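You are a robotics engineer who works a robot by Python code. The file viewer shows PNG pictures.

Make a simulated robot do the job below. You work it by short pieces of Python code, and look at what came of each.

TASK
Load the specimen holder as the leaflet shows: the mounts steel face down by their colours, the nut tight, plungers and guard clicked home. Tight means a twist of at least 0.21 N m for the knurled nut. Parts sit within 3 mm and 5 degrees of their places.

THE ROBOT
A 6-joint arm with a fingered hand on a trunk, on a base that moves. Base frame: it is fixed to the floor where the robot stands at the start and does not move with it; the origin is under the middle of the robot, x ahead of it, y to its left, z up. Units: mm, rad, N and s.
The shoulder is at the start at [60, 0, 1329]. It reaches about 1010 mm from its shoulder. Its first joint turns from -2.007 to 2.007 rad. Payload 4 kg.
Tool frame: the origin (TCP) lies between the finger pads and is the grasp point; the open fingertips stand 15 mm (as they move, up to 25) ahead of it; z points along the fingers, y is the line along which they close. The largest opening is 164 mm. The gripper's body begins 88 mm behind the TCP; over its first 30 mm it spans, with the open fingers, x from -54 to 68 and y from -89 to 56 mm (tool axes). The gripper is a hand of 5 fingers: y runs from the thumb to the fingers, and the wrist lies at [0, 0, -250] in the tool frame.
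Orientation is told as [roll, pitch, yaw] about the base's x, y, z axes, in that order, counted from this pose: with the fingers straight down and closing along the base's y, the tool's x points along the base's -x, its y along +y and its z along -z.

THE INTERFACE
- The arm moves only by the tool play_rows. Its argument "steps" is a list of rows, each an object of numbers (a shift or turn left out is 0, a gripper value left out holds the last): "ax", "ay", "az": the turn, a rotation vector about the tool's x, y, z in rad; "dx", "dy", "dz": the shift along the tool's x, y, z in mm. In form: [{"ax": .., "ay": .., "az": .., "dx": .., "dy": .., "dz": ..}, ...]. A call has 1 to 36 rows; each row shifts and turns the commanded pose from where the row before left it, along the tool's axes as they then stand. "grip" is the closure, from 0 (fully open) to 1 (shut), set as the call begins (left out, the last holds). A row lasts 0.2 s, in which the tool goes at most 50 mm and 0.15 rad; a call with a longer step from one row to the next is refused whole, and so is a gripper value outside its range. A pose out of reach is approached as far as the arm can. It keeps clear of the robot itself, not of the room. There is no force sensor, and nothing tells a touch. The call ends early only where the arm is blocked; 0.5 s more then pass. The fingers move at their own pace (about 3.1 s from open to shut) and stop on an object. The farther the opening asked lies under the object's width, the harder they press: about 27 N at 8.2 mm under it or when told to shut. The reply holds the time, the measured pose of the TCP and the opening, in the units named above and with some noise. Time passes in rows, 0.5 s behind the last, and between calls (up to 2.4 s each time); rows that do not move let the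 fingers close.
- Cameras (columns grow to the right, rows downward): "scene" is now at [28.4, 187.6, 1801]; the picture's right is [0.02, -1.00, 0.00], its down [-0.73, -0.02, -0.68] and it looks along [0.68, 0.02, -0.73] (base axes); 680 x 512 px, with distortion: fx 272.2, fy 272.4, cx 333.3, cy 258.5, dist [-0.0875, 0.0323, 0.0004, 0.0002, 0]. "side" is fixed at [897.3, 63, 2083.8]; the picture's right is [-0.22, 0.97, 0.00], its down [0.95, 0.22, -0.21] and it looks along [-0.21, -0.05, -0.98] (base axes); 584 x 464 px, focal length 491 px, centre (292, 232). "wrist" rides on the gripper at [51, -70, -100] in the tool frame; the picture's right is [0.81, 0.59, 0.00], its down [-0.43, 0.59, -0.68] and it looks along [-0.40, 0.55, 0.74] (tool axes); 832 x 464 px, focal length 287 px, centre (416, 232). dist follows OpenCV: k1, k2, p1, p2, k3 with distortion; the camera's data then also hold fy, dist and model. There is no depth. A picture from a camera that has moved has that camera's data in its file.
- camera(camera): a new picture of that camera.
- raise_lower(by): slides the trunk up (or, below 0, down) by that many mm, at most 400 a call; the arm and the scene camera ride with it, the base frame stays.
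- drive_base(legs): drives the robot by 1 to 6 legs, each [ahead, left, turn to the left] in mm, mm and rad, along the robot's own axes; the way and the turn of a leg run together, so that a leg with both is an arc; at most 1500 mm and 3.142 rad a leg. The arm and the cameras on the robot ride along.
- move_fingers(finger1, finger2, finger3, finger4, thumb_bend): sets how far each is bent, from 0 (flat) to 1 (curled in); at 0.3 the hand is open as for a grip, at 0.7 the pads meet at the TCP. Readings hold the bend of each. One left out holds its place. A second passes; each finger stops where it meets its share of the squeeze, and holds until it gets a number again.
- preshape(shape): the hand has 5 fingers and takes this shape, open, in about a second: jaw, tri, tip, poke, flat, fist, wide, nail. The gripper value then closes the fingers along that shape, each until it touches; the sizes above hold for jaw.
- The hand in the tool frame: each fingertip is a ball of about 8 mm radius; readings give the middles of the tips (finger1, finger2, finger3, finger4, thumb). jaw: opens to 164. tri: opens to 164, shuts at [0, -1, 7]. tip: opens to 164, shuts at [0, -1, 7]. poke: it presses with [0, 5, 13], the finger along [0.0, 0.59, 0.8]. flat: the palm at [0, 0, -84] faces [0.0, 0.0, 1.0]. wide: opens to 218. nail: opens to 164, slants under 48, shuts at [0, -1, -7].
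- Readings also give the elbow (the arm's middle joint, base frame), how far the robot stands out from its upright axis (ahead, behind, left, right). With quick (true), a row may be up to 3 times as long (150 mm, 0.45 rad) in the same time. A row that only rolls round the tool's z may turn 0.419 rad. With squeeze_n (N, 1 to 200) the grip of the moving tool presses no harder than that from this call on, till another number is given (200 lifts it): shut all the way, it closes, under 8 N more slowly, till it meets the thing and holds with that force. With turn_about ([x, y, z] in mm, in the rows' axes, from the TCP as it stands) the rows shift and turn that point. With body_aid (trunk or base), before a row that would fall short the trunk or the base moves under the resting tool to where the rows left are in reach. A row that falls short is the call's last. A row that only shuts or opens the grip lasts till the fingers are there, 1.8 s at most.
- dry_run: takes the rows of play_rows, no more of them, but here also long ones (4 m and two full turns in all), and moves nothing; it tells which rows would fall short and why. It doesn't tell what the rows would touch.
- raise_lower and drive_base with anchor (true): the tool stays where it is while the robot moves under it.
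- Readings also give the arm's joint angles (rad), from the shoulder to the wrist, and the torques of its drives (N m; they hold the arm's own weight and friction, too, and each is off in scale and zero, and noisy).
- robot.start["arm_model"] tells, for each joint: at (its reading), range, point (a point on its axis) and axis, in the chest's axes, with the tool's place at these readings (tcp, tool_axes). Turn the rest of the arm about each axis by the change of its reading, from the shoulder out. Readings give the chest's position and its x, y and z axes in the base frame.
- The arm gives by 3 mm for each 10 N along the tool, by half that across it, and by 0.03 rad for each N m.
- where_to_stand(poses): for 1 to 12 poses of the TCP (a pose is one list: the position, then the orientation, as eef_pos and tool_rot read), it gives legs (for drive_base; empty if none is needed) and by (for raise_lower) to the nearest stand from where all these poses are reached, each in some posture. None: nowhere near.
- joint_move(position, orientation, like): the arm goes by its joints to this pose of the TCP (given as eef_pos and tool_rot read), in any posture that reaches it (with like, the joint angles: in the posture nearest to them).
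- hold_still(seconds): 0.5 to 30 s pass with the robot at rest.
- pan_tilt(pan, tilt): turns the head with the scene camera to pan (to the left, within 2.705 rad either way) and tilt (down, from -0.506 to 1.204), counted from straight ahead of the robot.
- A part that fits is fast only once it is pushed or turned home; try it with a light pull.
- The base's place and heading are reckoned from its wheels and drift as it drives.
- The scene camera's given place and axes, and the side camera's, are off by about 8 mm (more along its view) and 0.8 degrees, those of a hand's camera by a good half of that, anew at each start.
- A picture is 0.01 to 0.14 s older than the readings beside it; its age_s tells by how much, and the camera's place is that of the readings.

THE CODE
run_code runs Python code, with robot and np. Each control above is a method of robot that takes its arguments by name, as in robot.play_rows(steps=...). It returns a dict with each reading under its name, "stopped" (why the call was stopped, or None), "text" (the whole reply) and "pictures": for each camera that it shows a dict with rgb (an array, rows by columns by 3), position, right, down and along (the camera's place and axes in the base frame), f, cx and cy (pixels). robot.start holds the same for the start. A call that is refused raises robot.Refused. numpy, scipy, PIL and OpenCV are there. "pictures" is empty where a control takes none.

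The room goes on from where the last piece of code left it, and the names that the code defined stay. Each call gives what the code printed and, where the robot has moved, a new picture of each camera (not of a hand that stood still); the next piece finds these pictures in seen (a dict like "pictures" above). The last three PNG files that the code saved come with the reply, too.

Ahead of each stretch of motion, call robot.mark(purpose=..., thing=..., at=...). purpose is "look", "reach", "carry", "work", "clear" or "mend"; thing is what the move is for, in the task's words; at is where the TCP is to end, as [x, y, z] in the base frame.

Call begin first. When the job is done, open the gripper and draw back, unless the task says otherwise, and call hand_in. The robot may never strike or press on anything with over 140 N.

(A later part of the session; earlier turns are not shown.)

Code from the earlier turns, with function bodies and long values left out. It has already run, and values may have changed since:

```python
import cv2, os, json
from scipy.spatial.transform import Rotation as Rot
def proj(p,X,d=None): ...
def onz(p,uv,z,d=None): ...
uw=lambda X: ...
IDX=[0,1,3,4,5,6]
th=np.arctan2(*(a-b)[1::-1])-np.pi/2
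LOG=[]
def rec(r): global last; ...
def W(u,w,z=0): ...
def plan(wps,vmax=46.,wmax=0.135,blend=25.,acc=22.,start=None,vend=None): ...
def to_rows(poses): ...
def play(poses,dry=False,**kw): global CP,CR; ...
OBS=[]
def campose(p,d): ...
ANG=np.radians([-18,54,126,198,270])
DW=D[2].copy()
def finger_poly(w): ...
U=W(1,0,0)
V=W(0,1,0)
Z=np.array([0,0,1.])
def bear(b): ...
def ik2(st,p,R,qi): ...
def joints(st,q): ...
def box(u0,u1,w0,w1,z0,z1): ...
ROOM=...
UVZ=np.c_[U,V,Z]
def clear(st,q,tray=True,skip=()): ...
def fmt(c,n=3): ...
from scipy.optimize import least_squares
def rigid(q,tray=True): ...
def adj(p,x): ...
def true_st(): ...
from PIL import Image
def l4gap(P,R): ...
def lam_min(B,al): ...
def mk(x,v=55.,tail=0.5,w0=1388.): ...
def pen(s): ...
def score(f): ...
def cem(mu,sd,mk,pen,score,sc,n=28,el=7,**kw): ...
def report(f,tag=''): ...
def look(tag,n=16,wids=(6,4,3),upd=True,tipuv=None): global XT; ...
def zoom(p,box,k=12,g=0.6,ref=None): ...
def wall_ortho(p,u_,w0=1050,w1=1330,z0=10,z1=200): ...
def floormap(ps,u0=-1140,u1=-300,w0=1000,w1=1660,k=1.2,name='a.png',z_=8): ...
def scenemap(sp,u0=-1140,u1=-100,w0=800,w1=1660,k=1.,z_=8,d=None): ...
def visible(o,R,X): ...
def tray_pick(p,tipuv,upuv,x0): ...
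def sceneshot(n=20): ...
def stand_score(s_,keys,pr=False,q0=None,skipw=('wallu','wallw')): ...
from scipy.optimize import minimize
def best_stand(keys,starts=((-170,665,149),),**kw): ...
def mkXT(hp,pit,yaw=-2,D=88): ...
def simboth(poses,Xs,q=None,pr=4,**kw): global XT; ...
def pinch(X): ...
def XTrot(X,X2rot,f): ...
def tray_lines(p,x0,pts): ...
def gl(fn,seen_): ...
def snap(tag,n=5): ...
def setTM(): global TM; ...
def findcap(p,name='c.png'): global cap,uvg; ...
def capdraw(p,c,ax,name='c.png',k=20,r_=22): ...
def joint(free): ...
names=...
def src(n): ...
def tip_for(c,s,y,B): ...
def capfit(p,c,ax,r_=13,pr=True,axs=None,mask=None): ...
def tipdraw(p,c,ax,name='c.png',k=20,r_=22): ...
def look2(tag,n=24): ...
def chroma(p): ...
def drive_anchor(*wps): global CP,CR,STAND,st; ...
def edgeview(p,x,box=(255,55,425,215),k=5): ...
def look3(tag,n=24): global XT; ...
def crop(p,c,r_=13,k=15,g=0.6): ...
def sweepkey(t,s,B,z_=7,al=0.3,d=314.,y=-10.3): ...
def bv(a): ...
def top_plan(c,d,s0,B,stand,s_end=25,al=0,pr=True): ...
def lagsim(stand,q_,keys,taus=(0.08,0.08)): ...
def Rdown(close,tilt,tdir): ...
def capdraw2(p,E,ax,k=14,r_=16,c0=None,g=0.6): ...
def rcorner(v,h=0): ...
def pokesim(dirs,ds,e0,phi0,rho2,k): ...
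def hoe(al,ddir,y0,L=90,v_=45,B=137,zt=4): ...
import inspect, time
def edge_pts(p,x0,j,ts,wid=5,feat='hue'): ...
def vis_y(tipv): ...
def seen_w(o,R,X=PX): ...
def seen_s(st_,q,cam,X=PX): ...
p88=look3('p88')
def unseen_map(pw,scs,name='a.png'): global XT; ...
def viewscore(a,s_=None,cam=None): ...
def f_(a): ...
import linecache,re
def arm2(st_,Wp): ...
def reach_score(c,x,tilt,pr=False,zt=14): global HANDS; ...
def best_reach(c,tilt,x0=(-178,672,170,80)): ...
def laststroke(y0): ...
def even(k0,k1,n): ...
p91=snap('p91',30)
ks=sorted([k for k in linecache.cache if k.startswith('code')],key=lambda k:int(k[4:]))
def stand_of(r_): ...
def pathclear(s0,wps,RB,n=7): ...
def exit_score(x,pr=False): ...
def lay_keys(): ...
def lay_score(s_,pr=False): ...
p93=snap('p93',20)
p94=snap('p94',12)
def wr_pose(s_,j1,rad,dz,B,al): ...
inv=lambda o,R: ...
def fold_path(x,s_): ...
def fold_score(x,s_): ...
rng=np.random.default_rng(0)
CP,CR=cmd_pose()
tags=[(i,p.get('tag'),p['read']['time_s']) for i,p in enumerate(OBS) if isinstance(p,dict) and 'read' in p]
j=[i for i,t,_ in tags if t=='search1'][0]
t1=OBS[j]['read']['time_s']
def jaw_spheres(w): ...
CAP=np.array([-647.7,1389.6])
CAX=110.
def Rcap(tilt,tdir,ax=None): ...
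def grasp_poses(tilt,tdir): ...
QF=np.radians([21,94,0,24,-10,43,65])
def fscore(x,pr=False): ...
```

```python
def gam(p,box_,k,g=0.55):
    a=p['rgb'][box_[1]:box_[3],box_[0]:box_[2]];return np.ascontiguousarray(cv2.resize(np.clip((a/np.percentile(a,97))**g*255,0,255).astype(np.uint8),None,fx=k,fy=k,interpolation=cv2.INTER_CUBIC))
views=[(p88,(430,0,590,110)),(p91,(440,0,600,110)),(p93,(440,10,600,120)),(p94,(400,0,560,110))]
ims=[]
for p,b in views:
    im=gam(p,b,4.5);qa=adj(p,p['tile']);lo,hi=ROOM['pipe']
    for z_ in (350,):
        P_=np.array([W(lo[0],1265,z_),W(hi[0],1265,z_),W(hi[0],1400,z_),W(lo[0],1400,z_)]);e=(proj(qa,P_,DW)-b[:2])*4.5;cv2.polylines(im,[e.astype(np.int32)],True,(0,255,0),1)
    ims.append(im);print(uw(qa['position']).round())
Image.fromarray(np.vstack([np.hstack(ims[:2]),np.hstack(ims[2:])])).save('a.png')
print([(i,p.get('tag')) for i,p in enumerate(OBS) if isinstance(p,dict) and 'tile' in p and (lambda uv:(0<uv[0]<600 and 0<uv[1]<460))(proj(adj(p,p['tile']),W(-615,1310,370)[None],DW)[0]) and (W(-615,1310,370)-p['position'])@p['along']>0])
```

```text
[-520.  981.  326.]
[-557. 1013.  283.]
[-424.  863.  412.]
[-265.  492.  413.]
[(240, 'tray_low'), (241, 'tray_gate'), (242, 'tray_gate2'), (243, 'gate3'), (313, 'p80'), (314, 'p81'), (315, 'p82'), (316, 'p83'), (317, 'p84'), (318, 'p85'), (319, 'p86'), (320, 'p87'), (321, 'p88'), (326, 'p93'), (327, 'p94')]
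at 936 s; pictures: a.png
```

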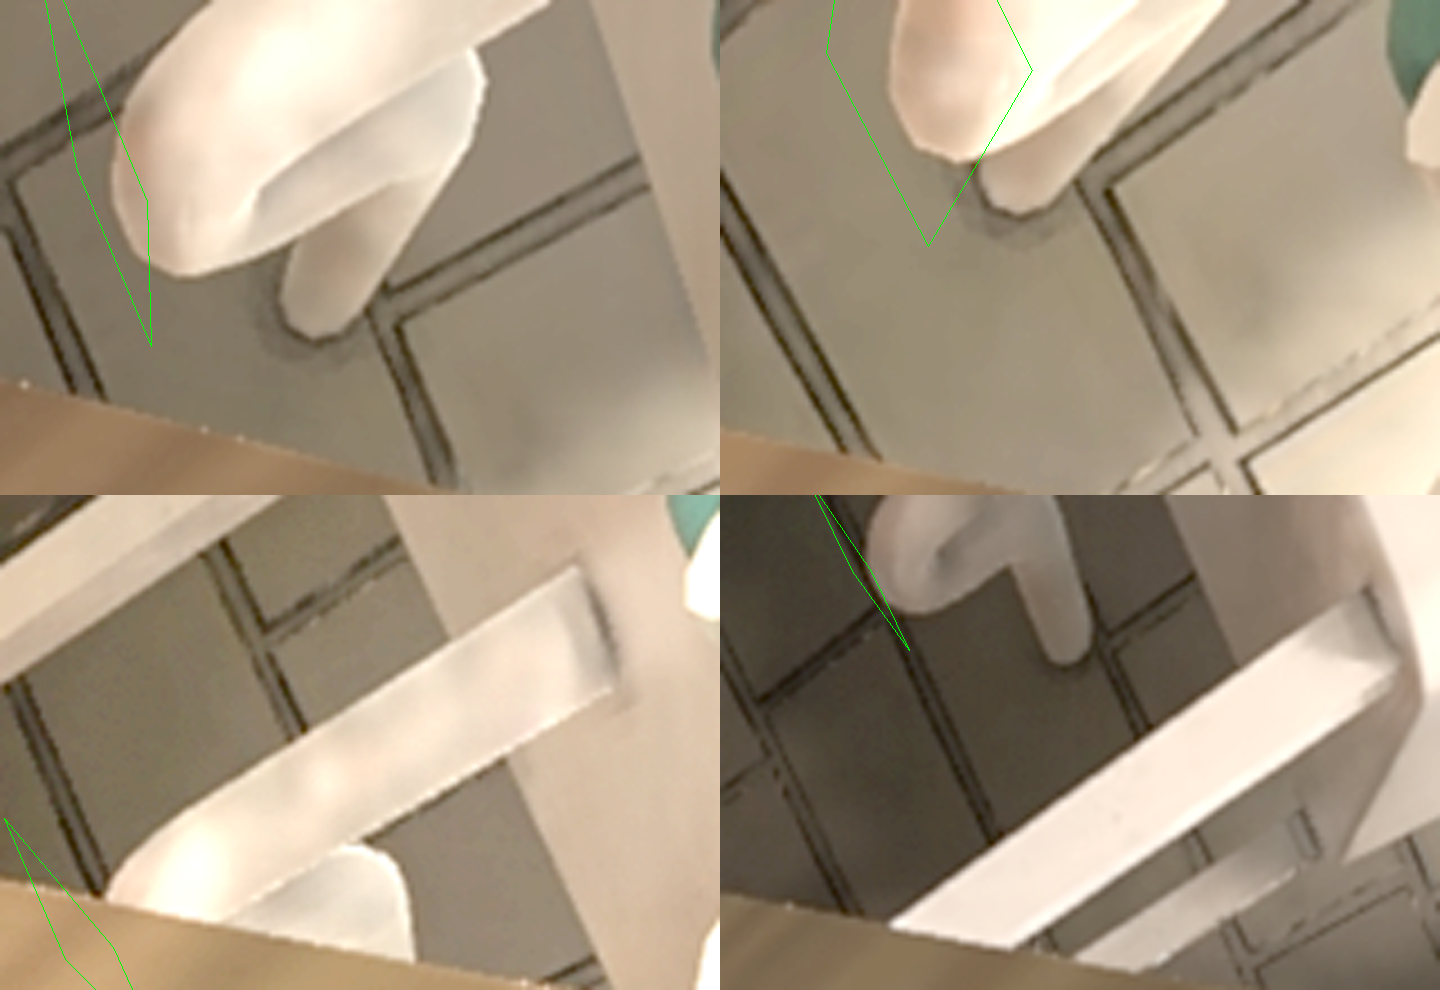

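```python
SIL=[(p88,(430,0),[(185,3),(125,130),(112,180),(135,250),(185,276),(240,262),(280,245),(545,4),(400,95),(300,155)]),(p91,(440,0),[(180,3),(170,90),(190,140),(240,161),(290,148)]),(p93,(440,10),[(575,70),(300,243),(150,345),(110,395),(612,195),(400,325),(260,405)]),(p94,(400,0),[(168,3),(148,65),(160,100),(195,118),(240,100)])]
RY_=[]
for p,o_,pts in SIL:
    qa=adj(p,p['tile']);c=campose(qa,DW)[0]
    for a in pts:
        uv=np.array(o_)+np.array(a)/4.5;d=onz(qa,uv,c[2]+100,DW)-c;d/=np.linalg.norm(d)
        if d@qa['along']<0: d=-d
        RY_.append((c@UVZ,d@UVZ))
def trap(x,n=40):
    t=np.linspace(0,np.pi,n);return np.vstack([np.c_[np.full(n,x[0]),np.full(n,x[1]),np.linspace(530,x[2],n)],np.c_[np.full(n,x[0]),x[1]+x[3]*(1-np.cos(t)),x[2]-x[3]*np.sin(t)],np.c_[np.full(n,x[0]),np.full(n,x[1]+2*x[3]),np.linspace(x[2],x[2]+50,n)]])
def tres(x):
    T_=trap(x,120);return np.array([np.linalg.norm(np.cross(T_-c,d),axis=1).min()-x[4] for c,d in RY_])
s=least_squares(tres,[-615,1295,410,38,21],diff_step=1e-4);print(s.x.round(1),s.fun.round(1));TRAP=s.x.copy()
```

```text
[-611.  1314.6  385.6   20.9   17. ] [  3.2  -4.3  -3.4   0.2   3.9   4.8   5.6  -0.9  -9.6  -9.7   0.2   1.8   3.5   3.4   3.    2.4   2.9   1.2  -2.1  -0.9   0.3 -15.2  -0.4  -5.4  -1.7   6.6
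  10.4]
at 936 s; pictures: none, as the robot has not moved
```

```python
front=set([7,8,9,15,16,17,18,19,20,21])
def tres(x):
    T_=trap(x,200);return np.array([np.linalg.norm(np.cross((T_[:260] if i in front else T_)-c,d),axis=1).min()-x[4] for i,(c,d) in enumerate(RY_)])
s=min((least_squares(tres,x0,diff_step=1e-4,loss='soft_l1') for x0 in ([-615,1295,410,38,21],[-612,1300,420,45,20],[-615,1290,400,30,20])),key=lambda s:s.cost);print(s.x.round(1),s.fun.round(1));TRAP=s.x.copy()
ims=[]
for p,b in views:
    im=gam(p,b,4.5);qa=adj(p,p['tile']);T_=trap(TRAP,12)@UVZ.T
    for C in T_:
        e=(proj(qa,C[None],DW)[0]-b[:2])*4.5;cv2.circle(im,(int(e[0]),int(e[1])),int(4.5*287*TRAP[4]/((C-qa['position'])@qa['along'])),(0,255,0),1)
    ims.append(im)
Image.fromarray(np.vstack([np.hstack(ims[:2]),np.hstack(ims[2:])])).save('a.png')
```

```text
[-613.  1314.4  408.4   40.1   18.4] [ 3.1 -2.2 -1.6 -0.8  0.6  0.  -0.  -0.4  0.1 -1.2  0.   0.2  1.2  0.7  0.3 -0.8 -0.3  0.7  1.4 -0.4  0.8  0.   0.2 -0.5 -0.7  0.8 -0.9]
at 936 s; pictures: a.png
```

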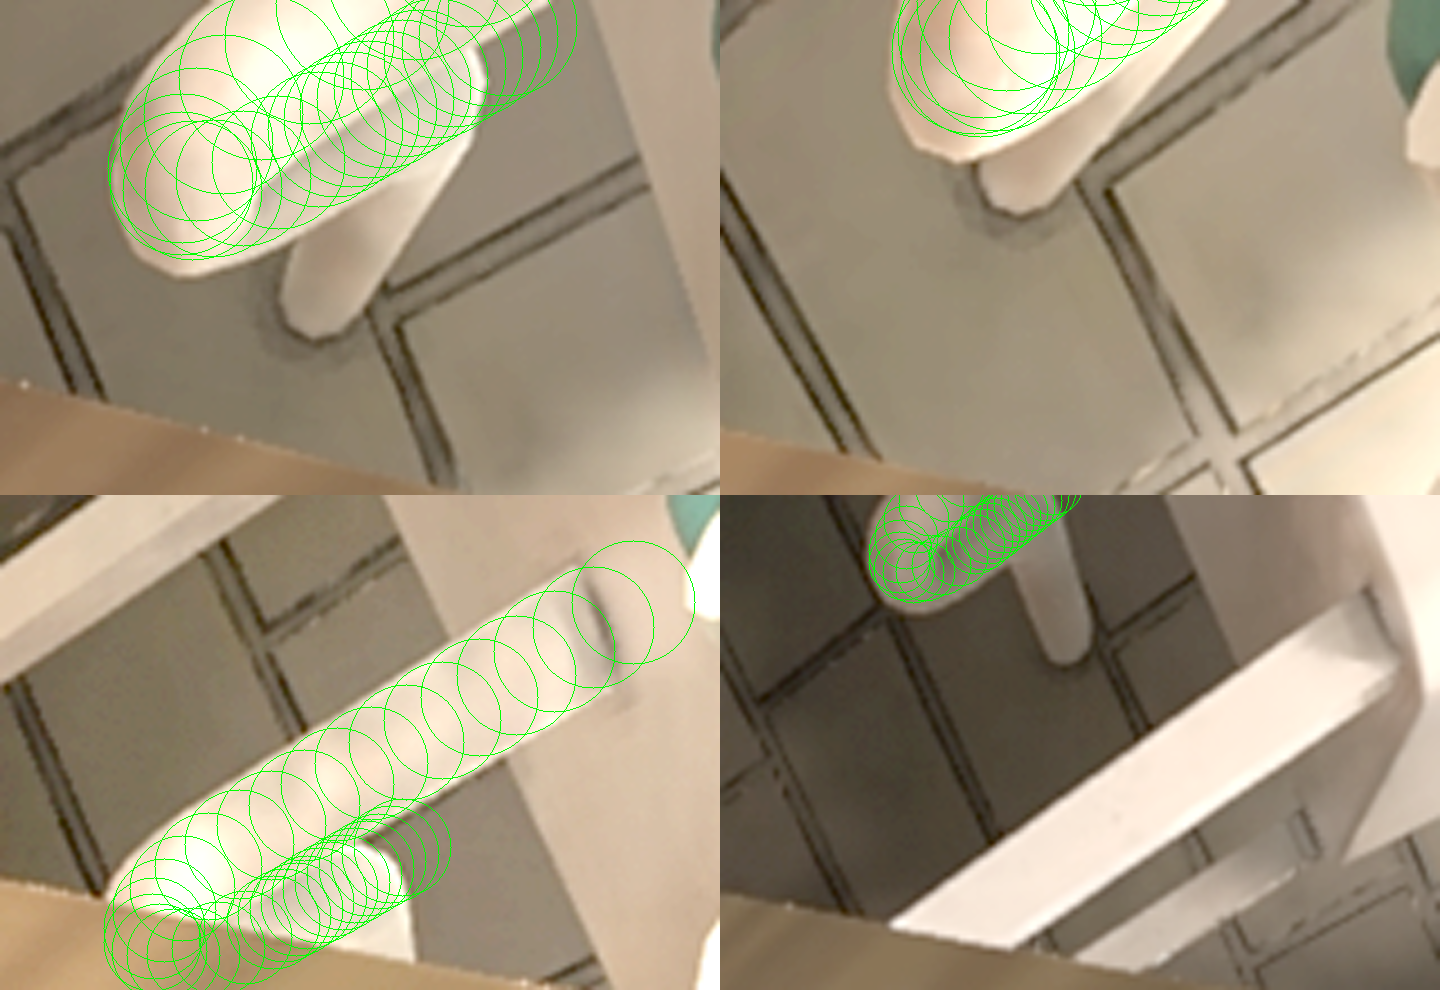

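```python
ROOM['pipe']=box(-634,-592,1293,1641,349,520);ROOM['basin']=box(-905,-330,1055,1545,517,650)
def Rcap(tilt,tdir,ax=None): return Rdown((CAX if ax is None else ax)+180+108,tilt,tdir)
def grasp_poses(tilt,tdir):
    R=Rcap(tilt,tdir);o=W(*CAP,15.5)-R[:,2]*7;Wc=o-R[:,2]*250;o2=Wc.copy();o2[2]=15;o2-=bear(tdir)*10
    return [(o+Z*24-bear(125)*25,R),(o+Z*20,R),(o,R),(o2,Rcap(0,0))]
QF=np.radians([21,94,0,24,-10,43,93])
for tilt in (23,26):
    best=None
    for x0 in (np.array([-172,670,146,110.]),np.array([-172,670,160,115.])):
        r_=minimize(lambda x:-fscore([*x[:3],tilt,x[3]])[0],x0,method='Nelder-Mead',options=dict(maxfev=90,initial_simplex=x0+np.r_[np.zeros((1,4)),np.diag([5,-6,10,-8])]))
        if best is None or r_.fun<best.fun: best=r_
    x=[*best.x[:3],tilt,best.x[3]];print(np.round(x),fscore(x,True))
```

```text
[-633. 1366.   46.] [ 50.  82.  45. -13.  32.  93.] e0.0 fore0-basin 11 base-rearh 14 elbow-basin 21 wrist-pipe 24 fore-basin 32
[-647. 1387.   42.] [ 50.  92.  26. -11.  41.  90.] e0.0 base-rearh 14 wrist-pipe 24 fore-pipe 28 base-left 37 elbow-l1 47
[-647. 1387.   22.] [ 50.  99.  14. -10.  45.  89.] e0.0 base-rearh 14 base-left 37 wrist-pipe 44 fore-pipe 49 fore0-l1 49
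[-623. 1282.   15.] [50. 88. 33. -0. 59. 84.] e0.0 base-rearh 14 wrist-pipe 32 fore-pipe 36 base-left 37 elbow-basin 45
[-187.  661.  171.   23.  103.] (11.749157008316296, 'fore0', 'basin')
[-632. 1366.   46.] [ 54.  82.  45. -14.  29.  95.] e0.0 fore0-basin 17 elbow-basin 27 base-rearh 28 wrist-pipe 32 fore-basin 35
[-647. 1387.   42.] [ 54.  92.  27. -11.  37.  91.] e0.0 base-rearh 28 wrist-pipe 31 base-left 38 fore-pipe 38 fore0-l1 44
[-647. 1387.   22.] [ 54.  98.  17. -10.  40.  90.] e0.0 base-rearh 28 base-left 38 fore0-l1 45 base-lefth 45 wrist-pipe 51
[-613. 1272.   15.] [54. 88. 35. -0. 58. 84.] e0.0 base-rearh 28 wrist-pipe 34 base-left 38 fore-pipe 42 fore0-basin 43
[-173.  661.  176.   26.  106.] (np.float64(17.254644605200532), 'j4', '')
at 936 s; pictures: none, as the robot has not moved
```

```python
def grasp_poses(tilt,tdir):
    R=Rcap(tilt,tdir);o=W(*CAP,15.5)-R[:,2]*7;Wc=o-R[:,2]*250;o2=Wc.copy();o2[2]=15;o2-=bear(tdir)*0
    return [(o+Z*22,R),(o,R),(o2,Rcap(0,0))]
for tilt in (22,24,26):
    best=None
    for x0 in (np.array([-172,670,146,110.]),np.array([-172,668,165,108.])):
        r_=minimize(lambda x:-fscore([*x[:3],tilt,x[3]])[0],x0,method='Nelder-Mead',options=dict(maxfev=80,initial_simplex=x0+np.r_[np.zeros((1,4)),np.diag([5,-6,10,-8])]))
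        if best is None or r_.fun<best.fun: best=r_
    x=[*best.x[:3],tilt,best.x[3]];print(np.round(x),fscore(x,True))
```

```text
[-648. 1387.   44.] [ 11.  90.  28. -19.  46. 100.] e0.0 fore-pipe 22 wrist-pipe 22 base-left 26 elbow-l1 26 base-lefth 32
[-648. 1387.   22.] [ 11.  96.  19. -18.  48.  99.] e0.0 base-left 26 elbow-l1 28 base-lefth 32 base-rearh 33 fore0-l1 37
[-649. 1293.   15.] [11. 93. 25. -0. 63. 89.] e0.0 base-left 26 elbow-l1 27 base-lefth 32 fore-pipe 32 wrist-pipe 33
[-168.  673.  138.   22.   89.] (22.71624728132506, 'fore', 'pipe')
[-648. 1387.   44.] [ 16.  90.  30. -22.  44. 103.] e0.0 wrist-pipe 27 base-left 27 fore-pipe 29 base-rearh 31 base-lefth 35
[-648. 1387.   22.] [ 16.  95.  22. -22.  46. 102.] e0.0 base-left 27 base-rearh 31 base-lefth 35 elbow-l1 36 fore0-l1 45
[-654. 1285.   15.] [16. 91. 28. -0. 61. 89.] e0.0 base-left 27 base-rearh 31 wrist-pipe 34 base-lefth 35 elbow-l1 35
[-171.  671.  143.   24.   86.] (27.75433520724826, 'wrist', 'pipe')
[-648. 1387.   44.] [ 13.  89.  31. -25.  42. 106.] e0.0 wrist-pipe 32 base-rearh 32 base-left 32 fore-pipe 36 elbow-l1 37
[-648. 1387.   22.] [ 13.  94.  24. -24.  44. 105.] e0.0 base-rearh 32 base-left 32 base-lefth 38 elbow-l1 39 fore0-l1 48
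[-654. 1277.   15.] [13. 90. 30. -0. 60. 89.] e0.0 base-rearh 32 base-left 32 wrist-pipe 35 elbow-l1 38 base-lefth 38
[-169.  666.  140.   26.   87.] (np.float64(32.41464124812886), 'j4', '')
at 936 s; pictures: none, as the robot has not moved
```

```python
SF=(-171,668,143.,471.7);TILT,TDIR=25,96;print(fscore([*SF[:3],TILT,TDIR],True))
hovP,hovR=grasp_poses(TILT,TDIR)[0];qH,_=ik2(SF,hovP,hovR,QF)
S3=(*(np.array(SF[:2])-135*bv(124)),143.,471.7);print(np.round(S3))
_,p3,R3=joints(S3,qH)
qT,e=ik2(S3,W(-352,905,150),Rcap(8,120),np.radians([13,35,0,125,0,20,90]));print(np.degrees(qT).round(),e)
_,pT,RT=joints(S3,qT);gate=[(W(-455,1035,80),Rcap(16,112),80),(W(-515,1150,55),Rcap(22,104),80),(p3,R3)]
psG=plan(gate,start=(pT,RT),acc=12,vend=7,vmax=40);q=qT
for o,R in psG: q,e=ik2(S3,o,R,q);print(uw(o).round(),np.degrees(q[IDX]).round(),fmt([c for c in clear(S3,q,tray=False) if c[2]!='floor']))
RB=rigid(qH,False);print('last drive',pathclear(S3,[SF[:3]],RB,12))
st0=true_st();RB=rigid(qT,False)
for wps in ([S3[:3]],[(-80,350,118),S3[:3]],[(-60,380,125),S3[:3]],[(-100,330,105),S3[:3]]): print(wps,pathclear((*st0[:3],471.7),wps,RB,14))
```

```text
e 107
[292. 632.  29.] [ 32. -18.  75.   1.  81.  73.] elbow-table 102 upper-table 107 fore0-table 107
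[257. 651.  32.] [ 39. -18.  76.   2.  81.  67.] elbow-table 102 upper-table 107 fore0-table 108
[222. 670.  34.] [ 46. -18.  76.   3.  81.  60.] elbow-table 99 fore0-table 109 upper-table 109
[187. 689.  36.] [ 55. -18.  77.   5.  81.  52.] elbow-table 99 fore0-table 112 upper-table 113
[152. 708.  39.] [ 66. -18.  78.   6.  81.  43.] elbow-table 103 fore0-table 117 upper-table 119
[117. 726.  41.] [ 77. -18.  79.   8.  81.  32.] elbow-table 110 base-lefth 120 fore0-table 123
[ 82. 745.  43.] [ 88. -18.  81.  10.  81.  22.] elbow-table 119 base-lefth 120 base-rearh 125
[ 47. 764.  46.] [ 98. -18.  82.  11.  81.  11.] base-lefth 120 base-rearh 125 elbow-table 129
[ 12. 783.  48.] [108. -18.  84.  12.  81.   2.] base-lefth 120 base-rearh 125 fore0-table 134
[-23. 802.  51.] [112. -18.  85.  10.  81.  -2.] base-lefth 120 base-rearh 125 fore0-table 135
[-58. 821.  53.] [112. -18.  85.   6.  81.  -3.] base-lefth 120 base-rearh 125 fore0-table 135
[-93. 840.  55.] [112. -18.  86.   2.  81.  -3.] base-lefth 120 base-rearh 125 fore0-table 135
[-129.  859.   58.] [112. -18.  87.  -2.  81.  -3.] base-lefth 120 base-rearh 125 fore0-table 136
[-164.  878.   60.] [112. -18.  87.  -5.  81.  -4.] base-lefth 120 base-rearh 125 fore0-table 136
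[-199.  897.   63.] [112. -18.  88.  -9.  81.  -4.] base-lefth 120 base-rearh 125 fore0-table 137
[-234.  916.   65.] [112. -18.  88. -12.  81.  -4.] base-lefth 120 base-rearh 125 fore0-table 137
[-269.  934.   67.] [112. -15.  87. -15.  81.  -4.] base-lefth 120 base-rearh 125 elbow-table 139
[-304.  953.   70.] [112. -12.  84. -18.  81.  -4.] base-lefth 120 base-rearh 125 elbow-table 136
[-339.  972.   72.] [112.  -8.  82. -20.  81.  -4.] base-lefth 120 base-rearh 125 elbow-table 136
[-374.  991.   74.] [112.  -5.  80. -23.  81.  -4.] base-lefth 120 base-rearh 125 elbow-table 140
[-408. 1011.   76.] [112.  -2.  77. -25.  81.  -4.] base-lefth 120 base-rearh 125 base-rear 144
[-440. 1035.   76.] [112.   2.  73. -27.  81.  -4.] base-lefth 120 base-rearh 125 base-rear 144
[-467. 1064.   73.] [112.   7.  68. -28.  81.  -4.] base-lefth 120 base-rearh 125 base-rear 144
[-488. 1098.   66.] [112.  12.  62. -28.  81.  -3.] base-lefth 120 base-rearh 125 base-rear 144
[-483. 1129.   58.] [112.  16.  56. -27.  81.  -2.] base-lefth 120 base-rearh 125 base-rear 144
[-445. 1119.   59.] [112.  13.  58. -24.  81.  -2.] base-lefth 120 base-rearh 125 base-rear 144
[-408. 1103.   60.] [112.  10.  60. -21.  81.  -2.] base-lefth 120 base-rearh 125 base-rear 144
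[-372. 1087.   62.] [112.   7.  63. -18.  81.  -2.] base-lefth 120 base-rearh 125 base-rear 144
[-335. 1071.   64.] [112.   4.  66. -15.  81.  -2.] base-lefth 120 base-rearh 125 base-rear 144
[-299. 1055.   66.] [112.   1.  69. -12.  81.  -2.] base-lefth 120 base-rearh 125 base-rear 144
[-262. 1039.   68.] [112.  -2.  71.  -8.  81.  -2.] base-lefth 120 base-rearh 125 base-rear 144
[-226. 1023.   70.] [112.  -5.  74.  -5.  81.  -2.] base-lefth 120 base-rearh 125 elbow-table 141
[-189. 1007.   72.] [112.  -7.  76.  -1.  81.  -1.] base-lefth 120 base-rearh 125 elbow-table 137
[-153.  991.   73.] [112. -10.  79.   3.  81.  -1.] base-lefth 120 base-rearh 125 elbow-table 136
[-116.  975.   75.] [112. -13.  81.   6.  81.  -1.] base-lefth 120 base-rearh 125 elbow-table 137
[-80. 959.  77.] [112. -16.  83.  10.  81.  -1.] base-lefth 120 base-rearh 125 fore0-table 138
[-43. 943.  79.] [112. -18.  85.  14.  81.  -0.] base-lefth 120 base-rearh 125 fore0-table 135
[ -7. 927.  81.] [112. -18.  85.  18.  81.  -0.] base-lefth 120 base-rearh 125 fore0-table 135
[ 30. 911.  83.] [110. -18.  85.  20.  81.   2.] base-lefth 120 base-rearh 125 fore0-table 135
[ 66. 895.  85.] [103. -18.  84.  19.  81.   8.] base-lefth 120 base-rearh 125 elbow-table 134
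[103. 879.  86.] [ 97. -18.  83.  17.  81.  14.] base-lefth 120 base-rearh 125 elbow-table 127
[139. 863.  88.] [ 89. -18.  82.  15.  81.  21.] base-lefth 120 elbow-table 120 base-rearh 125
[176. 847.  90.] [ 82. -18.  81.  13.  81.  28.] elbow-table 114 base-lefth 120 base-rearh 125
[212. 831.  92.] [ 75. -18.  80.  11.  81.  34.] elbow-table 109 base-lefth 120 fore0-table 123
[249. 815.  94.] [ 68. -18.  80.   9.  81.  40.] elbow-table 104 fore0-table 119 base-lefth 120
[285. 799.  96.] [ 61. -18.  79.   7.  81.  46.] elbow-table 100 fore0-table 115 upper-table 116
[322. 783.  98.] [ 54. -18.  79.   4.  81.  52.] elbow-table 99 upper-table 112 fore0-table 113
[358. 767. 100.] [ 49. -18.  78.   2.  81.  57.] elbow-table 99 upper-table 110 fore0-table 111
[395. 751. 101.] [ 43. -15.  75.  -0.  81.  62.] elbow-table 111 upper-table 119 base-lefth 120
[431. 735. 103.] [ 38. -11.  72.  -2.  81.  66.] base-lefth 120 base-rearh 125 elbow-table 128
[468. 719. 105.] [34. -7. 68. -4. 81. 70.] base-lefth 120 base-rearh 125 base-rear 144
[504. 703. 107.] [30. -3. 63. -5. 81. 73.] base-lefth 120 base-rearh 125 hand-left 136
[541. 687. 109.] [27.  1. 59. -7. 81. 76.] base-lefth 120 hand-left 121 base-rearh 125
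[577. 671. 111.] [24.  6. 54. -8. 81. 78.] hand-left 107 base-lefth 120 base-rearh 125
[614. 655. 113.] [22. 10. 48. -9. 81. 80.] hand-left 93 base-lefth 120 base-rearh 125
[650. 639. 114.] [ 20.  15.  43. -10.  81.  82.] hand-left 81 base-lefth 120 base-rearh 125
[687. 623. 116.] [ 18.  20.  37. -11.  81.  83.] hand-left 71 base-lefth 120 base-rearh 125
[723. 607. 118.] [ 16.  24.  32. -12.  81.  84.] hand-left 62 base-lefth 120 base-rearh 125
[760. 591. 120.] [ 14.  29.  26. -13.  81.  85.] hand-left 57 base-lefth 120 base-rearh 125
[796. 575. 122.] [ 13.  33.  21. -14.  81.  86.] hand-left 54 base-lefth 120 base-rearh 125
[833. 559. 124.] [ 12.  37.  16. -14.  81.  87.] hand-left 55 base-lefth 120 base-rearh 125
[869. 543. 126.] [ 10.  40.  12. -15.  81.  88.] hand-left 58 base-lefth 120 base-rearh 125
[906. 527. 127.] [  9.  42.  12. -15.  77.  89.] hand-left 58 base-lefth 120 base-rearh 125
[942. 511. 129.] [  9.  43.  12. -16.  73.  90.] hand-left 59 base-lefth 120 base-rearh 125
[979. 495. 131.] [  8.  44.  12. -16.  69.  91.] hand-left 62 base-lefth 120 base-rearh 125
[1015.  479.  133.] [  7.  46.  12. -16.  66.  92.] hand-left 66 base-lefth 120 base-rearh 125
[1052.  463.  135.] [  7.  47.  12. -17.  62.  93.] hand-left 70 base-lefth 120 base-rearh 125
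[1088.  447.  137.] [  6.  49.  12. -17.  59.  94.] hand-left 76 base-lefth 120 base-rearh 125
[1125.  431.  139.] [  6.  50.  12. -17.  55.  94.] hand-left 81 base-lefth 120 base-rearh 125
[1161.  415.  140.] [  5.  51.  12. -17.  52.  95.] hand-left 87 base-lefth 120 base-rearh 125
[1198.  399.  142.] [  5.  52.  12. -18.  49.  96.] hand-left 93 base-lefth 120 base-rearh 125
[1234.  383.  144.] [  5.  53.  12. -18.  46.  97.] hand-left 99 base-lefth 120 base-rearh 125
[1269.  368.  146.] [  4.  54.  12. -18.  44.  97.] hand-left 105 base-lefth 120 base-rearh 125
[1298.  355.  147.] [  4.  55.  12. -19.  42.  98.] hand-left 110 base-lefth 120 base-rearh 125
[1321.  346.  149.] [  4.  56.  12. -19.  41.  98.] hand-left 114 base-lefth 120 base-rearh 125
[1336.  339.  149.] [  4.  56.  12. -19.  40.  98.] hand-left 116 base-lefth 120 base-rearh 125
[1346.  335.  150.] [  4.  56.  12. -19.  39.  99.] hand-left 118 base-lefth 120 base-rearh 125
[1349.  333.  150.] [  4.  56.  12. -19.  39.  99.] hand-left 118 base-lefth 120 base-rearh 125
last drive (np.float64(59.0), 'base', 'left')
[(np.float64(-95.5089580314492), np.float64(556.0799277050694), 143.0)] (np.float64(113.01471479100803), 'base', 'rear')
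[(-80, 350, 118), (np.float64(-95.5089580314492), np.float64(556.0799277050694), 143.0)] (np.float64(99.60582968668552), 'base', 'rearh2')
[(-60, 380, 125), (np.float64(-95.5089580314492), np.float64(556.0799277050694), 143.0)] (np.float64(102.39240015917642), 'base', 'rearh2')
[(-100, 330, 105), (np.float64(-95.5089580314492), np.float64(556.0799277050694), 143.0)] (np.float64(97.43947133745974), 'base', 'rearh2')
at 936 s; pictures: none, as the robot has not moved
```

```python
print(SF,uw(hovP),np.degrees(qH).round(),uw(p3),uw(pT),np.degrees(qT).round())
print(fscore([*SF[:3],TILT,TDIR],True));print(len(psG),uw(psG[0][0]),uw(psG[-1][0]),[uw(g[0]) for g in gate])
```

```text
(-171, 668, 143.0, 471.7) [1482.63  342.34  168.76] [ 17.  86.   0.  38. -21.  36. 103.] [1349.25  333.11  150.02] [941.29 281.4  -14.97] [ 19.  26.   0. 137.  -4.   9.  90.]
[-646. 1389.  -13.] [112.  35.  26. -31.  81.  -2.] e505.4 upper-floor -535 elbow-floor -268 fore0-floor -261 fore-floor -161 wrist-floor -34
[-649. 1388.    9.] [112.  36.  27. -31.  81.  -2.] e501.2 upper-floor -535 elbow-floor -271 fore0-floor -264 fore-floor -166 wrist-floor -45
[-726. 1334.  -90.] [112.  30.  34. -51.  81. -16.] e536.0 upper-floor -535 elbow-floor -249 fore0-floor -242 fore-floor -147 wrist-floor -32
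(np.float64(-16030.260013564022), 'ik', '')
97 [933.93 285.37 -14.47] [1349.25  333.11  150.02] [array([-455.  , 1035.01,   80.  ]), array([-515.  , 1150.01,   55.  ]), array([1349.25,  333.11,  150.02])]
at 936 s; pictures: none, as the robot has not moved
```

```python
import types
new=['SF','TILT','TDIR','S3','RT','pT','R3','gate','psG','hovP','hovR','QF','CAP','CAX','HB','XE','XF','S1','BT','RE','PR','PX','PH','GX','SCS','SIL','TRAP','RY_','ST9','TIPT','RA','pA','pC','RC_','qA','qC','RB','N','hid','front','trap','views','gam','even','rollk','s','x','ss','sw','d','f','e','g','a','b','c','k','n','m','o','q','r','v','y','R','J','B_','Bs','ks','sc','res','dd','uu','ww','cur','best','keys','rows','tags','t0','t1','t2','ims','hits','wp','dz','bb','kA','k1','k2','cE','inv','p3','hov']
for n_,f_ in list(globals().items()):
    if isinstance(f_,types.FunctionType):
        def names(c): 
            s=set(c.co_names)
            for k in c.co_consts:
                if isinstance(k,types.CodeType): s|=names(k)
            return s
        u_=names(f_.__code__)&set(new)-{'x','r','s','d','e','f'}
        if u_: print(n_,sorted(u_),end='; ')
print();print(U,V,Z,UVZ,th,W(1,0,0),bear(0))
```

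```text
uw ['RT']; W ['RT']; mount_est ['inv']; res0 ['views']; solve ['inv']; fit_pin ['inv']; sd_leaf ['RT']; obs_parts ['PH']; on_finger ['q']; nut_look ['R', 'q']; topview ['RT']; route ['SF']; cost ['RB']; route2 ['SF']; route3 ['SF']; costm ['RB', 'SF']; unseen_map ['GX', 'uu']; viewscore ['PH']; reach_score ['HB']; lay_keys ['BT', 'TIPT']; lay_score ['BT']; fold_path ['RA', 'RC_', 'pA', 'pC']; Rcap ['CAX']; grasp_poses ['CAP']; fscore ['QF']; tres ['RY_', 'front', 'trap']; 
[0.89 0.45 0.  ] [-0.45  0.89  0.  ] [0. 0. 1.] [[ 0.89 -0.45  0.  ]
 [ 0.45  0.89  0.  ]
 [ 0.    0.    1.  ]] 0.46886220944988377 [-0.9   0.42  0.14] [0.89 0.45 0.  ]
at 936 s; pictures: none, as the robot has not moved
```

```python
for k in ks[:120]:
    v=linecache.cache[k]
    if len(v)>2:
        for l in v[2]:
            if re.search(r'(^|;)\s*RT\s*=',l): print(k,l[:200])
RT=UVZ.copy();print(W(1,0,0),uw(CP),'should be [410.49 123.44 908.36]')
print(fscore([*SF[:3],TILT,TDIR],True))
hovP,hovR=grasp_poses(TILT,TDIR)[0];qH,_=ik2(SF,hovP,hovR,QF)
_,pH3,RH3=joints(S3,qH)
qT,e=ik2(S3,W(-352,905,150),Rcap(8,120),np.radians([13,35,0,125,0,20,90]));print(np.degrees(qT).round(),e)
_,pT3,RT3=joints(S3,qT);gate=[(W(-455,1035,80),Rcap(16,112),80),(W(-515,1150,55),Rcap(22,104),80),(pH3,RH3)]
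psG=plan(gate,start=(pT3,RT3),acc=12,vend=7,vmax=40);q=qT
for o,R in psG: q,e=ik2(S3,o,R,q);print(uw(o).round(),np.degrees(q[IDX]).round(),fmt([c for c in clear(S3,q,tray=False) if c[2]!='floor']))
RBh=rigid(qH,False);print('last drive',pathclear(S3,[SF[:3]],RBh,12))
st0=true_st();RBh=rigid(qT,False)
for wps in ([S3[:3]],[(-80,350,118),S3[:3]],[(-100,330,105),S3[:3]]): print(wps,pathclear((*st0[:3],471.7),wps,RBh,14))
```

```text
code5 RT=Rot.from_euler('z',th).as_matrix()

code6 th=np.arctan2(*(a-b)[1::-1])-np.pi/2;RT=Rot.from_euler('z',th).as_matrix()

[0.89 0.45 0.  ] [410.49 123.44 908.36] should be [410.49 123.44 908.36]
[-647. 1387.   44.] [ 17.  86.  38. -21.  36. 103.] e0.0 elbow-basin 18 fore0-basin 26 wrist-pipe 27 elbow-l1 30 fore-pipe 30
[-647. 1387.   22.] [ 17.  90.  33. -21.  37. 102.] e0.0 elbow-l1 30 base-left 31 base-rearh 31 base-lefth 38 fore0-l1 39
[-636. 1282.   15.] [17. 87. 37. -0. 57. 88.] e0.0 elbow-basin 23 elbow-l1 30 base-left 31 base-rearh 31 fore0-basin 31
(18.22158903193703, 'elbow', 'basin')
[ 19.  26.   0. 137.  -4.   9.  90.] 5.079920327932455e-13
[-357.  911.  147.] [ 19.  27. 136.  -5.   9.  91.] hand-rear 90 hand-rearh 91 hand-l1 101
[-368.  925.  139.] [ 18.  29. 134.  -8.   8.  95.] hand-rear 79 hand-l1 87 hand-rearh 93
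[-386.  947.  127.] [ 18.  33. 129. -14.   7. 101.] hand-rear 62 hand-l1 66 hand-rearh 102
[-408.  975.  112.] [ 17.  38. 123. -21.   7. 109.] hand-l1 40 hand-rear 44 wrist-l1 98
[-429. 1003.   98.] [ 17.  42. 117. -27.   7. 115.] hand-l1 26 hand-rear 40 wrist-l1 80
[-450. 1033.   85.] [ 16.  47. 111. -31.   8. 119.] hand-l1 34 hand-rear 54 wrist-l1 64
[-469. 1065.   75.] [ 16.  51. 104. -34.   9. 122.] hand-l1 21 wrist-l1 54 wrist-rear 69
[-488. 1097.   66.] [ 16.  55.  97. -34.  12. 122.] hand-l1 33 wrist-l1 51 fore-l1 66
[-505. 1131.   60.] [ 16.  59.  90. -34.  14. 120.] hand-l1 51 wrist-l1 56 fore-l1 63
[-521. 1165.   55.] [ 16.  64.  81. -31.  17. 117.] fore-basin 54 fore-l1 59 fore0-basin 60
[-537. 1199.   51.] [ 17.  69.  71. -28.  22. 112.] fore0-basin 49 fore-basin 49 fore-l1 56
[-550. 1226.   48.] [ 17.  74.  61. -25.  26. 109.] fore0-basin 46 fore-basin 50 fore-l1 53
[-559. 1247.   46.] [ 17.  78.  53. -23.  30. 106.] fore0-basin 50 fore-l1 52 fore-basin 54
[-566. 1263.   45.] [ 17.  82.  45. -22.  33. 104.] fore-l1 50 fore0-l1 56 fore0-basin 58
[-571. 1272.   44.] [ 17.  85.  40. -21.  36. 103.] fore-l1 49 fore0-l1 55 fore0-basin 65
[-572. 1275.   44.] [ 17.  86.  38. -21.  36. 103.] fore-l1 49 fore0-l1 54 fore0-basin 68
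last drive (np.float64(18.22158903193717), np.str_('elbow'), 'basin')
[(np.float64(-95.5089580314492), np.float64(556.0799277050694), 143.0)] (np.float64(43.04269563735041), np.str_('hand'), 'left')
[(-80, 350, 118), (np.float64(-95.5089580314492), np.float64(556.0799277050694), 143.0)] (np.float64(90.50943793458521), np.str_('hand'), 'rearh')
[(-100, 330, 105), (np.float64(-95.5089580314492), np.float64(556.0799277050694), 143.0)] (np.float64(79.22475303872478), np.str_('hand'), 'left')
at 936 s; pictures: none, as the robot has not moved
```

```python
ts_=true_st();qn=np.array(last['joint angles']);ROOM['tray']=box(326,752,-66,194,904,932)
qT,e=ik2(S3,W(-340,890,150),Rcap(2,120),np.radians([13,35,0,125,0,20,90]));print(np.degrees(qT).round(),e)
HANDS=jaw_spheres(160)
Rw=Rot.from_rotvec(Z*np.radians(-8)).as_matrix()@CR
w1=(CP+W(-75,12,0),CR,40);w2=(CP+W(-135,45,-5),Rw,50);w3=(W(262,300,860),Rot.from_rotvec(bear(110)*np.radians(25)).as_matrix()@Rw)
ps=plan([w1,w2,w3],acc=12,vmax=40);q=qn
for o,R in ps: q,e=ik2(ts_,o,R,q);print(uw(o).round(),np.degrees(q[IDX]).round(),'%.1f'%e,fmt(clear(ts_,q,tray=False,skip=('rear','rearh2'))))
qW=q
for s_ in np.linspace(0,1,9):
    q=qW+(qT-qW)*s_;print(uw(joints(ts_,q)[1]).round(),fmt(clear(ts_,q,tray=False,skip=('rear','rearh2'))))
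```

```text
[ 19.  26.   0. 136.  -1.  16.  86.] 1.333224283292571e-13
[403. 125. 908.] [ 88.  -3. 121. -77. -64.  59.] 0.0 hand-tray -41 hand-table 31 wrist-tray 105
[386. 127. 908.] [ 90.  -5. 123. -77. -65.  60.] 0.0 hand-tray -23 hand-table 48 wrist-tray 122
[358. 132. 908.] [ 92.  -9. 127. -79. -67.  60.] 0.0 hand-tray 4 hand-table 76 wrist-tray 150
[324. 143. 907.] [ 94. -15. 133. -79. -68.  61.] 0.0 hand-tray 11 hand-table 112 wrist-tray 186
[294. 160. 904.] [ 96. -18. 137. -77. -69.  58.] 23.1 hand-tray 23 hand-table 132 wrist-tray 207
[276. 189. 896.] [ 95. -18. 140. -77. -69.  56.] 54.9 hand-tray 7 hand-table 134 wrist-tray 210
[270. 222. 886.] [ 91. -18. 139. -82. -65.  59.] 80.6 hand-tray -12 hand-table 123 wrist-tray 194
[267. 255. 875.] [ 85. -18. 137. -89. -58.  65.] 102.5 hand-tray -17 hand-table 99 wrist-tray 170
[264. 280. 867.] [ 80. -18. 134. -96. -52.  74.] 116.1 hand-tray -11 hand-table 78 wrist-tray 146
[263. 295. 862.] [  75.  -18.  132. -103.  -48.   82.] 122.4 hand-tray -5 hand-table 66 wrist-tray 129
[262. 300. 860.] [  73.  -18.  131. -106.  -46.   86.] 124.1 hand-tray 1 hand-table 64 wrist-tray 122
[353. 257. 828.] hand-tray 1 hand-table 64 wrist-tray 122
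[391. 282. 804.] hand-tray 22 hand-table 41 wrist-tray 91
[418. 307. 763.] hand-table 42 hand-tray 61 wrist-tray 76
[429. 333. 707.] hand-table 56 wrist-tray 92 hand-tray 96
[421. 362. 640.] hand-table 82 wrist-tray 132 fore-tray 146
[391. 392. 568.] hand-table 119 wrist-tray 184 fore-tray 184
[339. 421. 499.] hand-table 175 fore-tray 217 base-rearh 231
[268. 446. 438.] base-rearh 231 fore-tray 246 fore0-tray 250
[182. 465. 392.] base-rearh 231 fore0-tray 270 fore-tray 274
at 936 s; pictures: none, as the robot has not moved
```

```python
def jaw_dense(w):
    pl=finger_poly(w);S=[[0,0,-118,40],[0,0,-140,45],[0,0,-180,42],[0,0,-215,45],[51,-70,-105,22],[30,-45,-135,22]]
    for a in ANG:
        S.append([38*np.cos(a),38*np.sin(a),-102,20])
        for j,(ra,rb) in enumerate(((13,13),(12,11.5),(11,8.5))):
            for t in (0.33,0.66,1): p_=pl[j]+(pl[j+1]-pl[j])*t;S.append([p_[0]*np.cos(a),p_[0]*np.sin(a),p_[1],ra+(rb-ra)*t])
    return np.array(S,float)
ROOM['tray']=box(326,752,-66,194,905,920)
o1=CP+W(-72,6,-10);q1,e=ik2(ts_,o1,CR,qn);print(np.degrees(q1).round(),e)
qs=[q1+np.radians(a) for a in ([-10,-1,0,4,0,2,0],[-25,2,0,2,3,5,0],[-46,10,0,2,12,12,4])]
ps=plan([(o1,CR,35)]+[(*joints(ts_,q)[1:],60) for q in qs],acc=12,vmax=44);q=qn
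for i,(o,R) in enumerate(ps):
    HANDS=jaw_dense(max(160-10.6*(i+1)*0,45));q,e=ik2(ts_,o,R,q);print(uw(o).round(),np.degrees(q[IDX]).round(),'%.1f'%e,fmt(clear(ts_,q,tray=False,skip=('rear','rearh2'))))
qW=q
for s_ in np.linspace(0,1,7):
    q=qW+(qT-qW)*s_;print(uw(joints(ts_,q)[1]).round(),fmt(clear(ts_,q,tray=False,skip=('rear','rearh2'))))
```

```text
[ 95. -10.   0. 129. -79. -70.  59.] 3.482857851254755e-13
[403. 124. 907.] [ 88.  -3. 121. -77. -64.  59.] 0.0 hand-tray -10 hand-table 30 wrist-tray 105
[384. 126. 905.] [ 90.  -5. 123. -77. -66.  59.] 0.0 hand-tray 2 hand-table 49 wrist-tray 124
[355. 131. 899.] [ 92.  -8. 128. -78. -68.  59.] 0.0 hand-tray 12 hand-table 78 wrist-tray 153
[344. 166. 886.] [ 90. -11. 132. -79. -69.  59.] 0.0 hand-tray 14 hand-table 86 wrist-tray 159
[350. 205. 875.] [ 86. -11. 133. -79. -68.  59.] 0.0 hand-tray 0 hand-table 76 wrist-tray 146
[359. 244. 869.] [ 81. -11. 133. -79. -67.  59.] 0.0 hand-tray -11 hand-table 63 wrist-tray 129
[369. 284. 866.] [ 75. -10. 133. -78. -66.  59.] 0.0 hand-tray 4 hand-table 53 wrist-tray 110
[378. 323. 860.] [ 70.  -8. 132. -76. -65.  58.] 0.0 hand-tray 28 hand-table 73 wrist-tray 92
[383. 363. 849.] [ 65.  -7. 132. -75. -63.  60.] 0.0 hand-tray 54 wrist-tray 81 fore-tray 97
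[386. 401. 834.] [ 59.  -6. 133. -73. -61.  61.] 0.0 hand-tray 74 wrist-tray 78 fore-tray 94
[388. 437. 820.] [ 55.  -3. 132. -71. -59.  62.] 0.0 wrist-tray 83 hand-tray 89 fore-tray 99
[389. 463. 810.] [ 51.  -2. 132. -69. -58.  63.] 0.0 wrist-tray 92 hand-tray 104 fore-tray 108
[390. 478. 803.] [ 49.  -0. 132. -68. -58.  63.] 0.0 wrist-tray 99 hand-tray 114 fore-tray 115
[391. 484. 801.] [ 49.   0. 131. -67. -58.  63.] 0.0 wrist-tray 101 fore-tray 117 hand-tray 118
[391. 484. 801.] wrist-tray 101 fore-tray 117 hand-tray 118
[418. 483. 737.] wrist-tray 138 fore-tray 151 hand-tray 156
[422. 481. 660.] wrist-tray 179 fore-tray 182 hand-table 198
[399. 478. 578.] hand-table 198 fore-tray 209 wrist-tray 223
[348. 474. 500.] hand-table 211 base-rearh 231 fore-tray 233
[273. 469. 436.] base-rearh 231 fore-tray 254 fore0-tray 255
[182. 465. 392.] base-rearh 231 fore0-tray 270 fore-tray 274
at 936 s; pictures: none, as the robot has not moved
```

```python
wps=[]
for q,z_ in zip(qs,(897,896,870)):
    o,R=joints(ts_,q)[1:];o=o.copy();o[2]=z_;wps.append((o,R,60))
ps=plan([(o1,CR,35)]+wps,acc=12,vmax=44);q=qn
for i,(o,R) in enumerate(ps):
    q,e=ik2(ts_,o,R,q);print(uw(o).round(),np.degrees(q[IDX]).round(),'%.1f'%e,fmt(clear(ts_,q,tray=False,skip=('rear','rearh2'))))
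play(ps,dry=True)
```

```text
[402. 124. 907.] [ 88.  -3. 121. -77. -64.  59.] 0.0 hand-tray -9 hand-table 31 wrist-tray 106
[382. 126. 904.] [ 90.  -5. 124. -77. -66.  59.] 0.0 hand-tray 3 hand-table 51 wrist-tray 126
[352. 134. 900.] [ 92.  -9. 128. -78. -68.  59.] 0.0 hand-tray 13 hand-table 81 wrist-tray 156
[345. 175. 898.] [ 89. -12. 131. -80. -68.  61.] 0.0 hand-tray 16 hand-table 84 wrist-tray 156
[353. 218. 897.] [ 84. -13. 131. -81. -67.  64.] 0.0 hand-tray 13 hand-table 72 wrist-tray 140
[363. 261. 897.] [ 78. -13. 131. -80. -65.  64.] 0.0 hand-tray 10 hand-table 56 wrist-tray 120
[374. 303. 895.] [ 73. -12. 130. -79. -64.  64.] 0.0 hand-tray 8 hand-table 59 wrist-tray 98
[381. 346. 892.] [ 67. -11. 129. -78. -62.  66.] 0.0 hand-tray 33 wrist-tray 81 hand-table 89
[385. 389. 886.] [ 61. -10. 129. -78. -59.  69.] 0.0 hand-tray 57 wrist-tray 69 fore-tray 85
[387. 431. 879.] [ 55.  -9. 128. -76. -57.  72.] 0.0 wrist-tray 69 hand-tray 71 fore-tray 85
[389. 460. 874.] [ 52.  -8. 128. -75. -55.  74.] 0.0 wrist-tray 74 hand-tray 84 fore-tray 90
[390. 478. 871.] [ 49.  -7. 127. -75. -54.  75.] 0.0 wrist-tray 79 hand-tray 94 fore-tray 95
[391. 484. 870.] [ 49.  -6. 127. -74. -54.  75.] 0.0 wrist-tray 81 hand-tray 97 fore-tray 97
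13 every row is in reach
at 936 s; pictures: scene, wrist, side
```

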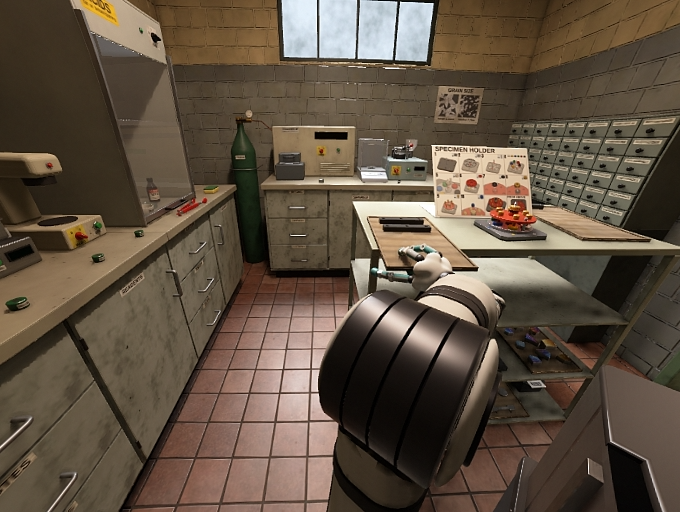

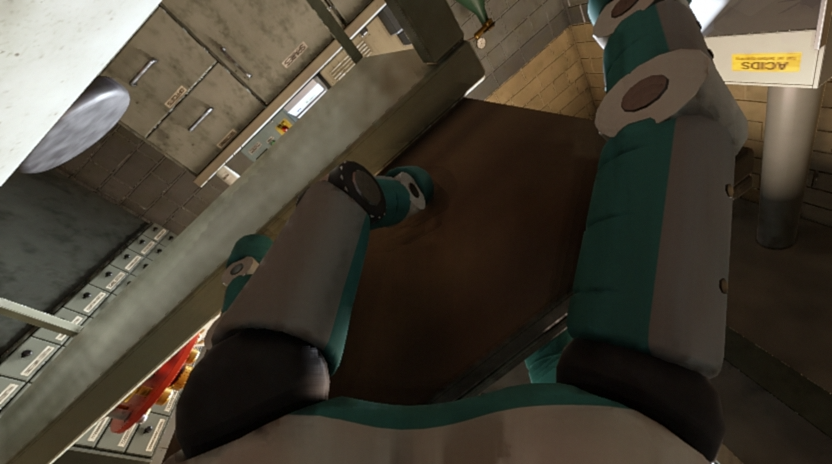

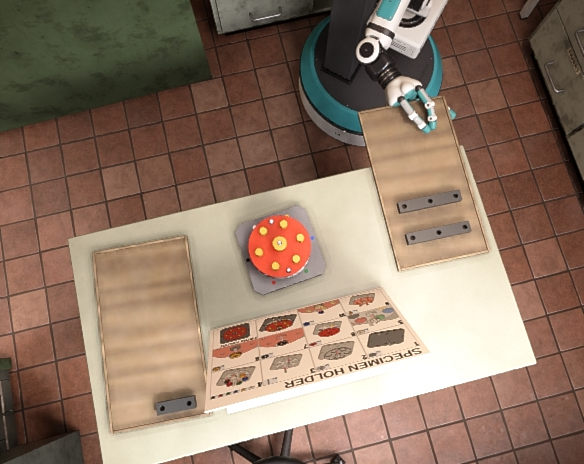

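```python
def swing(x):
    wps=[(CP+W(x[0],x[1],x[2]),CR,35)]
    for q,(du,z_,yaw) in zip(qs,x[3:].reshape(3,3)):
        o,R=joints(ts_,q)[1:];o=o+W(du,0,0);o[2]=z_;wps.append((o,Rot.from_rotvec(Z*np.radians(yaw)).as_matrix()@R,60))
    return plan(wps,acc=12,vmax=44)
def swing_score(x,pr=False):
    q=qn;w=1e9
    for i,(o,R) in enumerate(swing(x)):
        q,e=ik2(ts_,o,R,q);c=clear(ts_,q,tray=False,skip=('rear','rearh2'));d_=np.degrees(q)
        if pr: print(uw(o).round(),d_[IDX].round(),'%.1f'%e,fmt(c))
        w=min(w,c[0][0]+(30 if i<2 else 0),40-30*e,(d_[1]+17.5)*12,(79-abs(d_[5]))*8)
    return w
x=np.array([-80,6,-14,-10,892,0,-15,892,0,-10,870,0.]);fb=swing_score(x);t0_=time.time()
while time.time()-t0_<30:
    y=x+rng.normal(size=12)*[5,5,3,6,4,3,6,4,3,6,6,3]*(rng.random(12)<0.4);f=swing_score(y)
    if f>=fb: x,fb=y,f
print(x.round(),swing_score(x,True));ps=swing(x);print(robot.dry_run(steps=to_rows(ps))['text'][:60])
```

```text
[403. 122. 906.] [ 89.  -2. 120. -77. -64.  59.] 0.0 hand-tray -9 hand-table 31 wrist-tray 105
[384. 117. 902.] [ 91.  -4. 123. -78. -67.  59.] 0.0 hand-tray 5 hand-table 50 wrist-tray 124
[353. 113. 894.] [ 95.  -6. 126. -79. -70.  58.] 0.0 hand-tray 18 hand-table 80 wrist-tray 155
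[332. 146. 891.] [ 94. -10. 130. -82. -73.  60.] 0.0 hand-tray 22 hand-table 96 wrist-tray 169
[329. 190. 893.] [ 91. -12. 131. -84. -73.  63.] 0.0 hand-tray 22 hand-table 94 wrist-tray 162
[331. 233. 893.] [ 86. -14. 132. -84. -72.  64.] 0.0 hand-tray 20 hand-table 88 wrist-tray 151
[337. 276. 893.] [ 80. -16. 134. -82. -69.  65.] 0.0 hand-tray 19 hand-table 81 wrist-tray 138
[348. 318. 891.] [ 73. -16. 134. -80. -65.  64.] 0.0 hand-tray 34 hand-table 89 wrist-tray 122
[361. 359. 885.] [ 67. -13. 132. -80. -64.  67.] 0.0 hand-tray 51 wrist-tray 94 fore-tray 110
[377. 398. 876.] [ 62.  -8. 128. -81. -64.  70.] 0.0 hand-tray 55 wrist-tray 62 fore-tray 78
[392. 436. 867.] [ 57.  -3. 124. -81. -64.  73.] 0.0 wrist-tray 37 hand-tray 46 fore-tray 53
[403. 462. 861.] [ 54.   1. 121. -82. -65.  75.] 0.0 wrist-tray 28 fore-tray 44 hand-tray 51
[410. 478. 857.] [ 52.   3. 119. -82. -66.  76.] 0.0 wrist-tray 29 fore-tray 45 hand-tray 58
[412. 484. 856.] [ 52.   4. 118. -82. -66.  77.] 0.0 wrist-tray 30 fore-tray 46 hand-tray 61
[-75. -17. -19. -25. 894.   4. -34. 893.  -1.  21. 856.  10.] 18.16029852050272
every row is in reach
fingertips at the last pose, as now be
at 936 s; pictures: scene, wrist, side
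```

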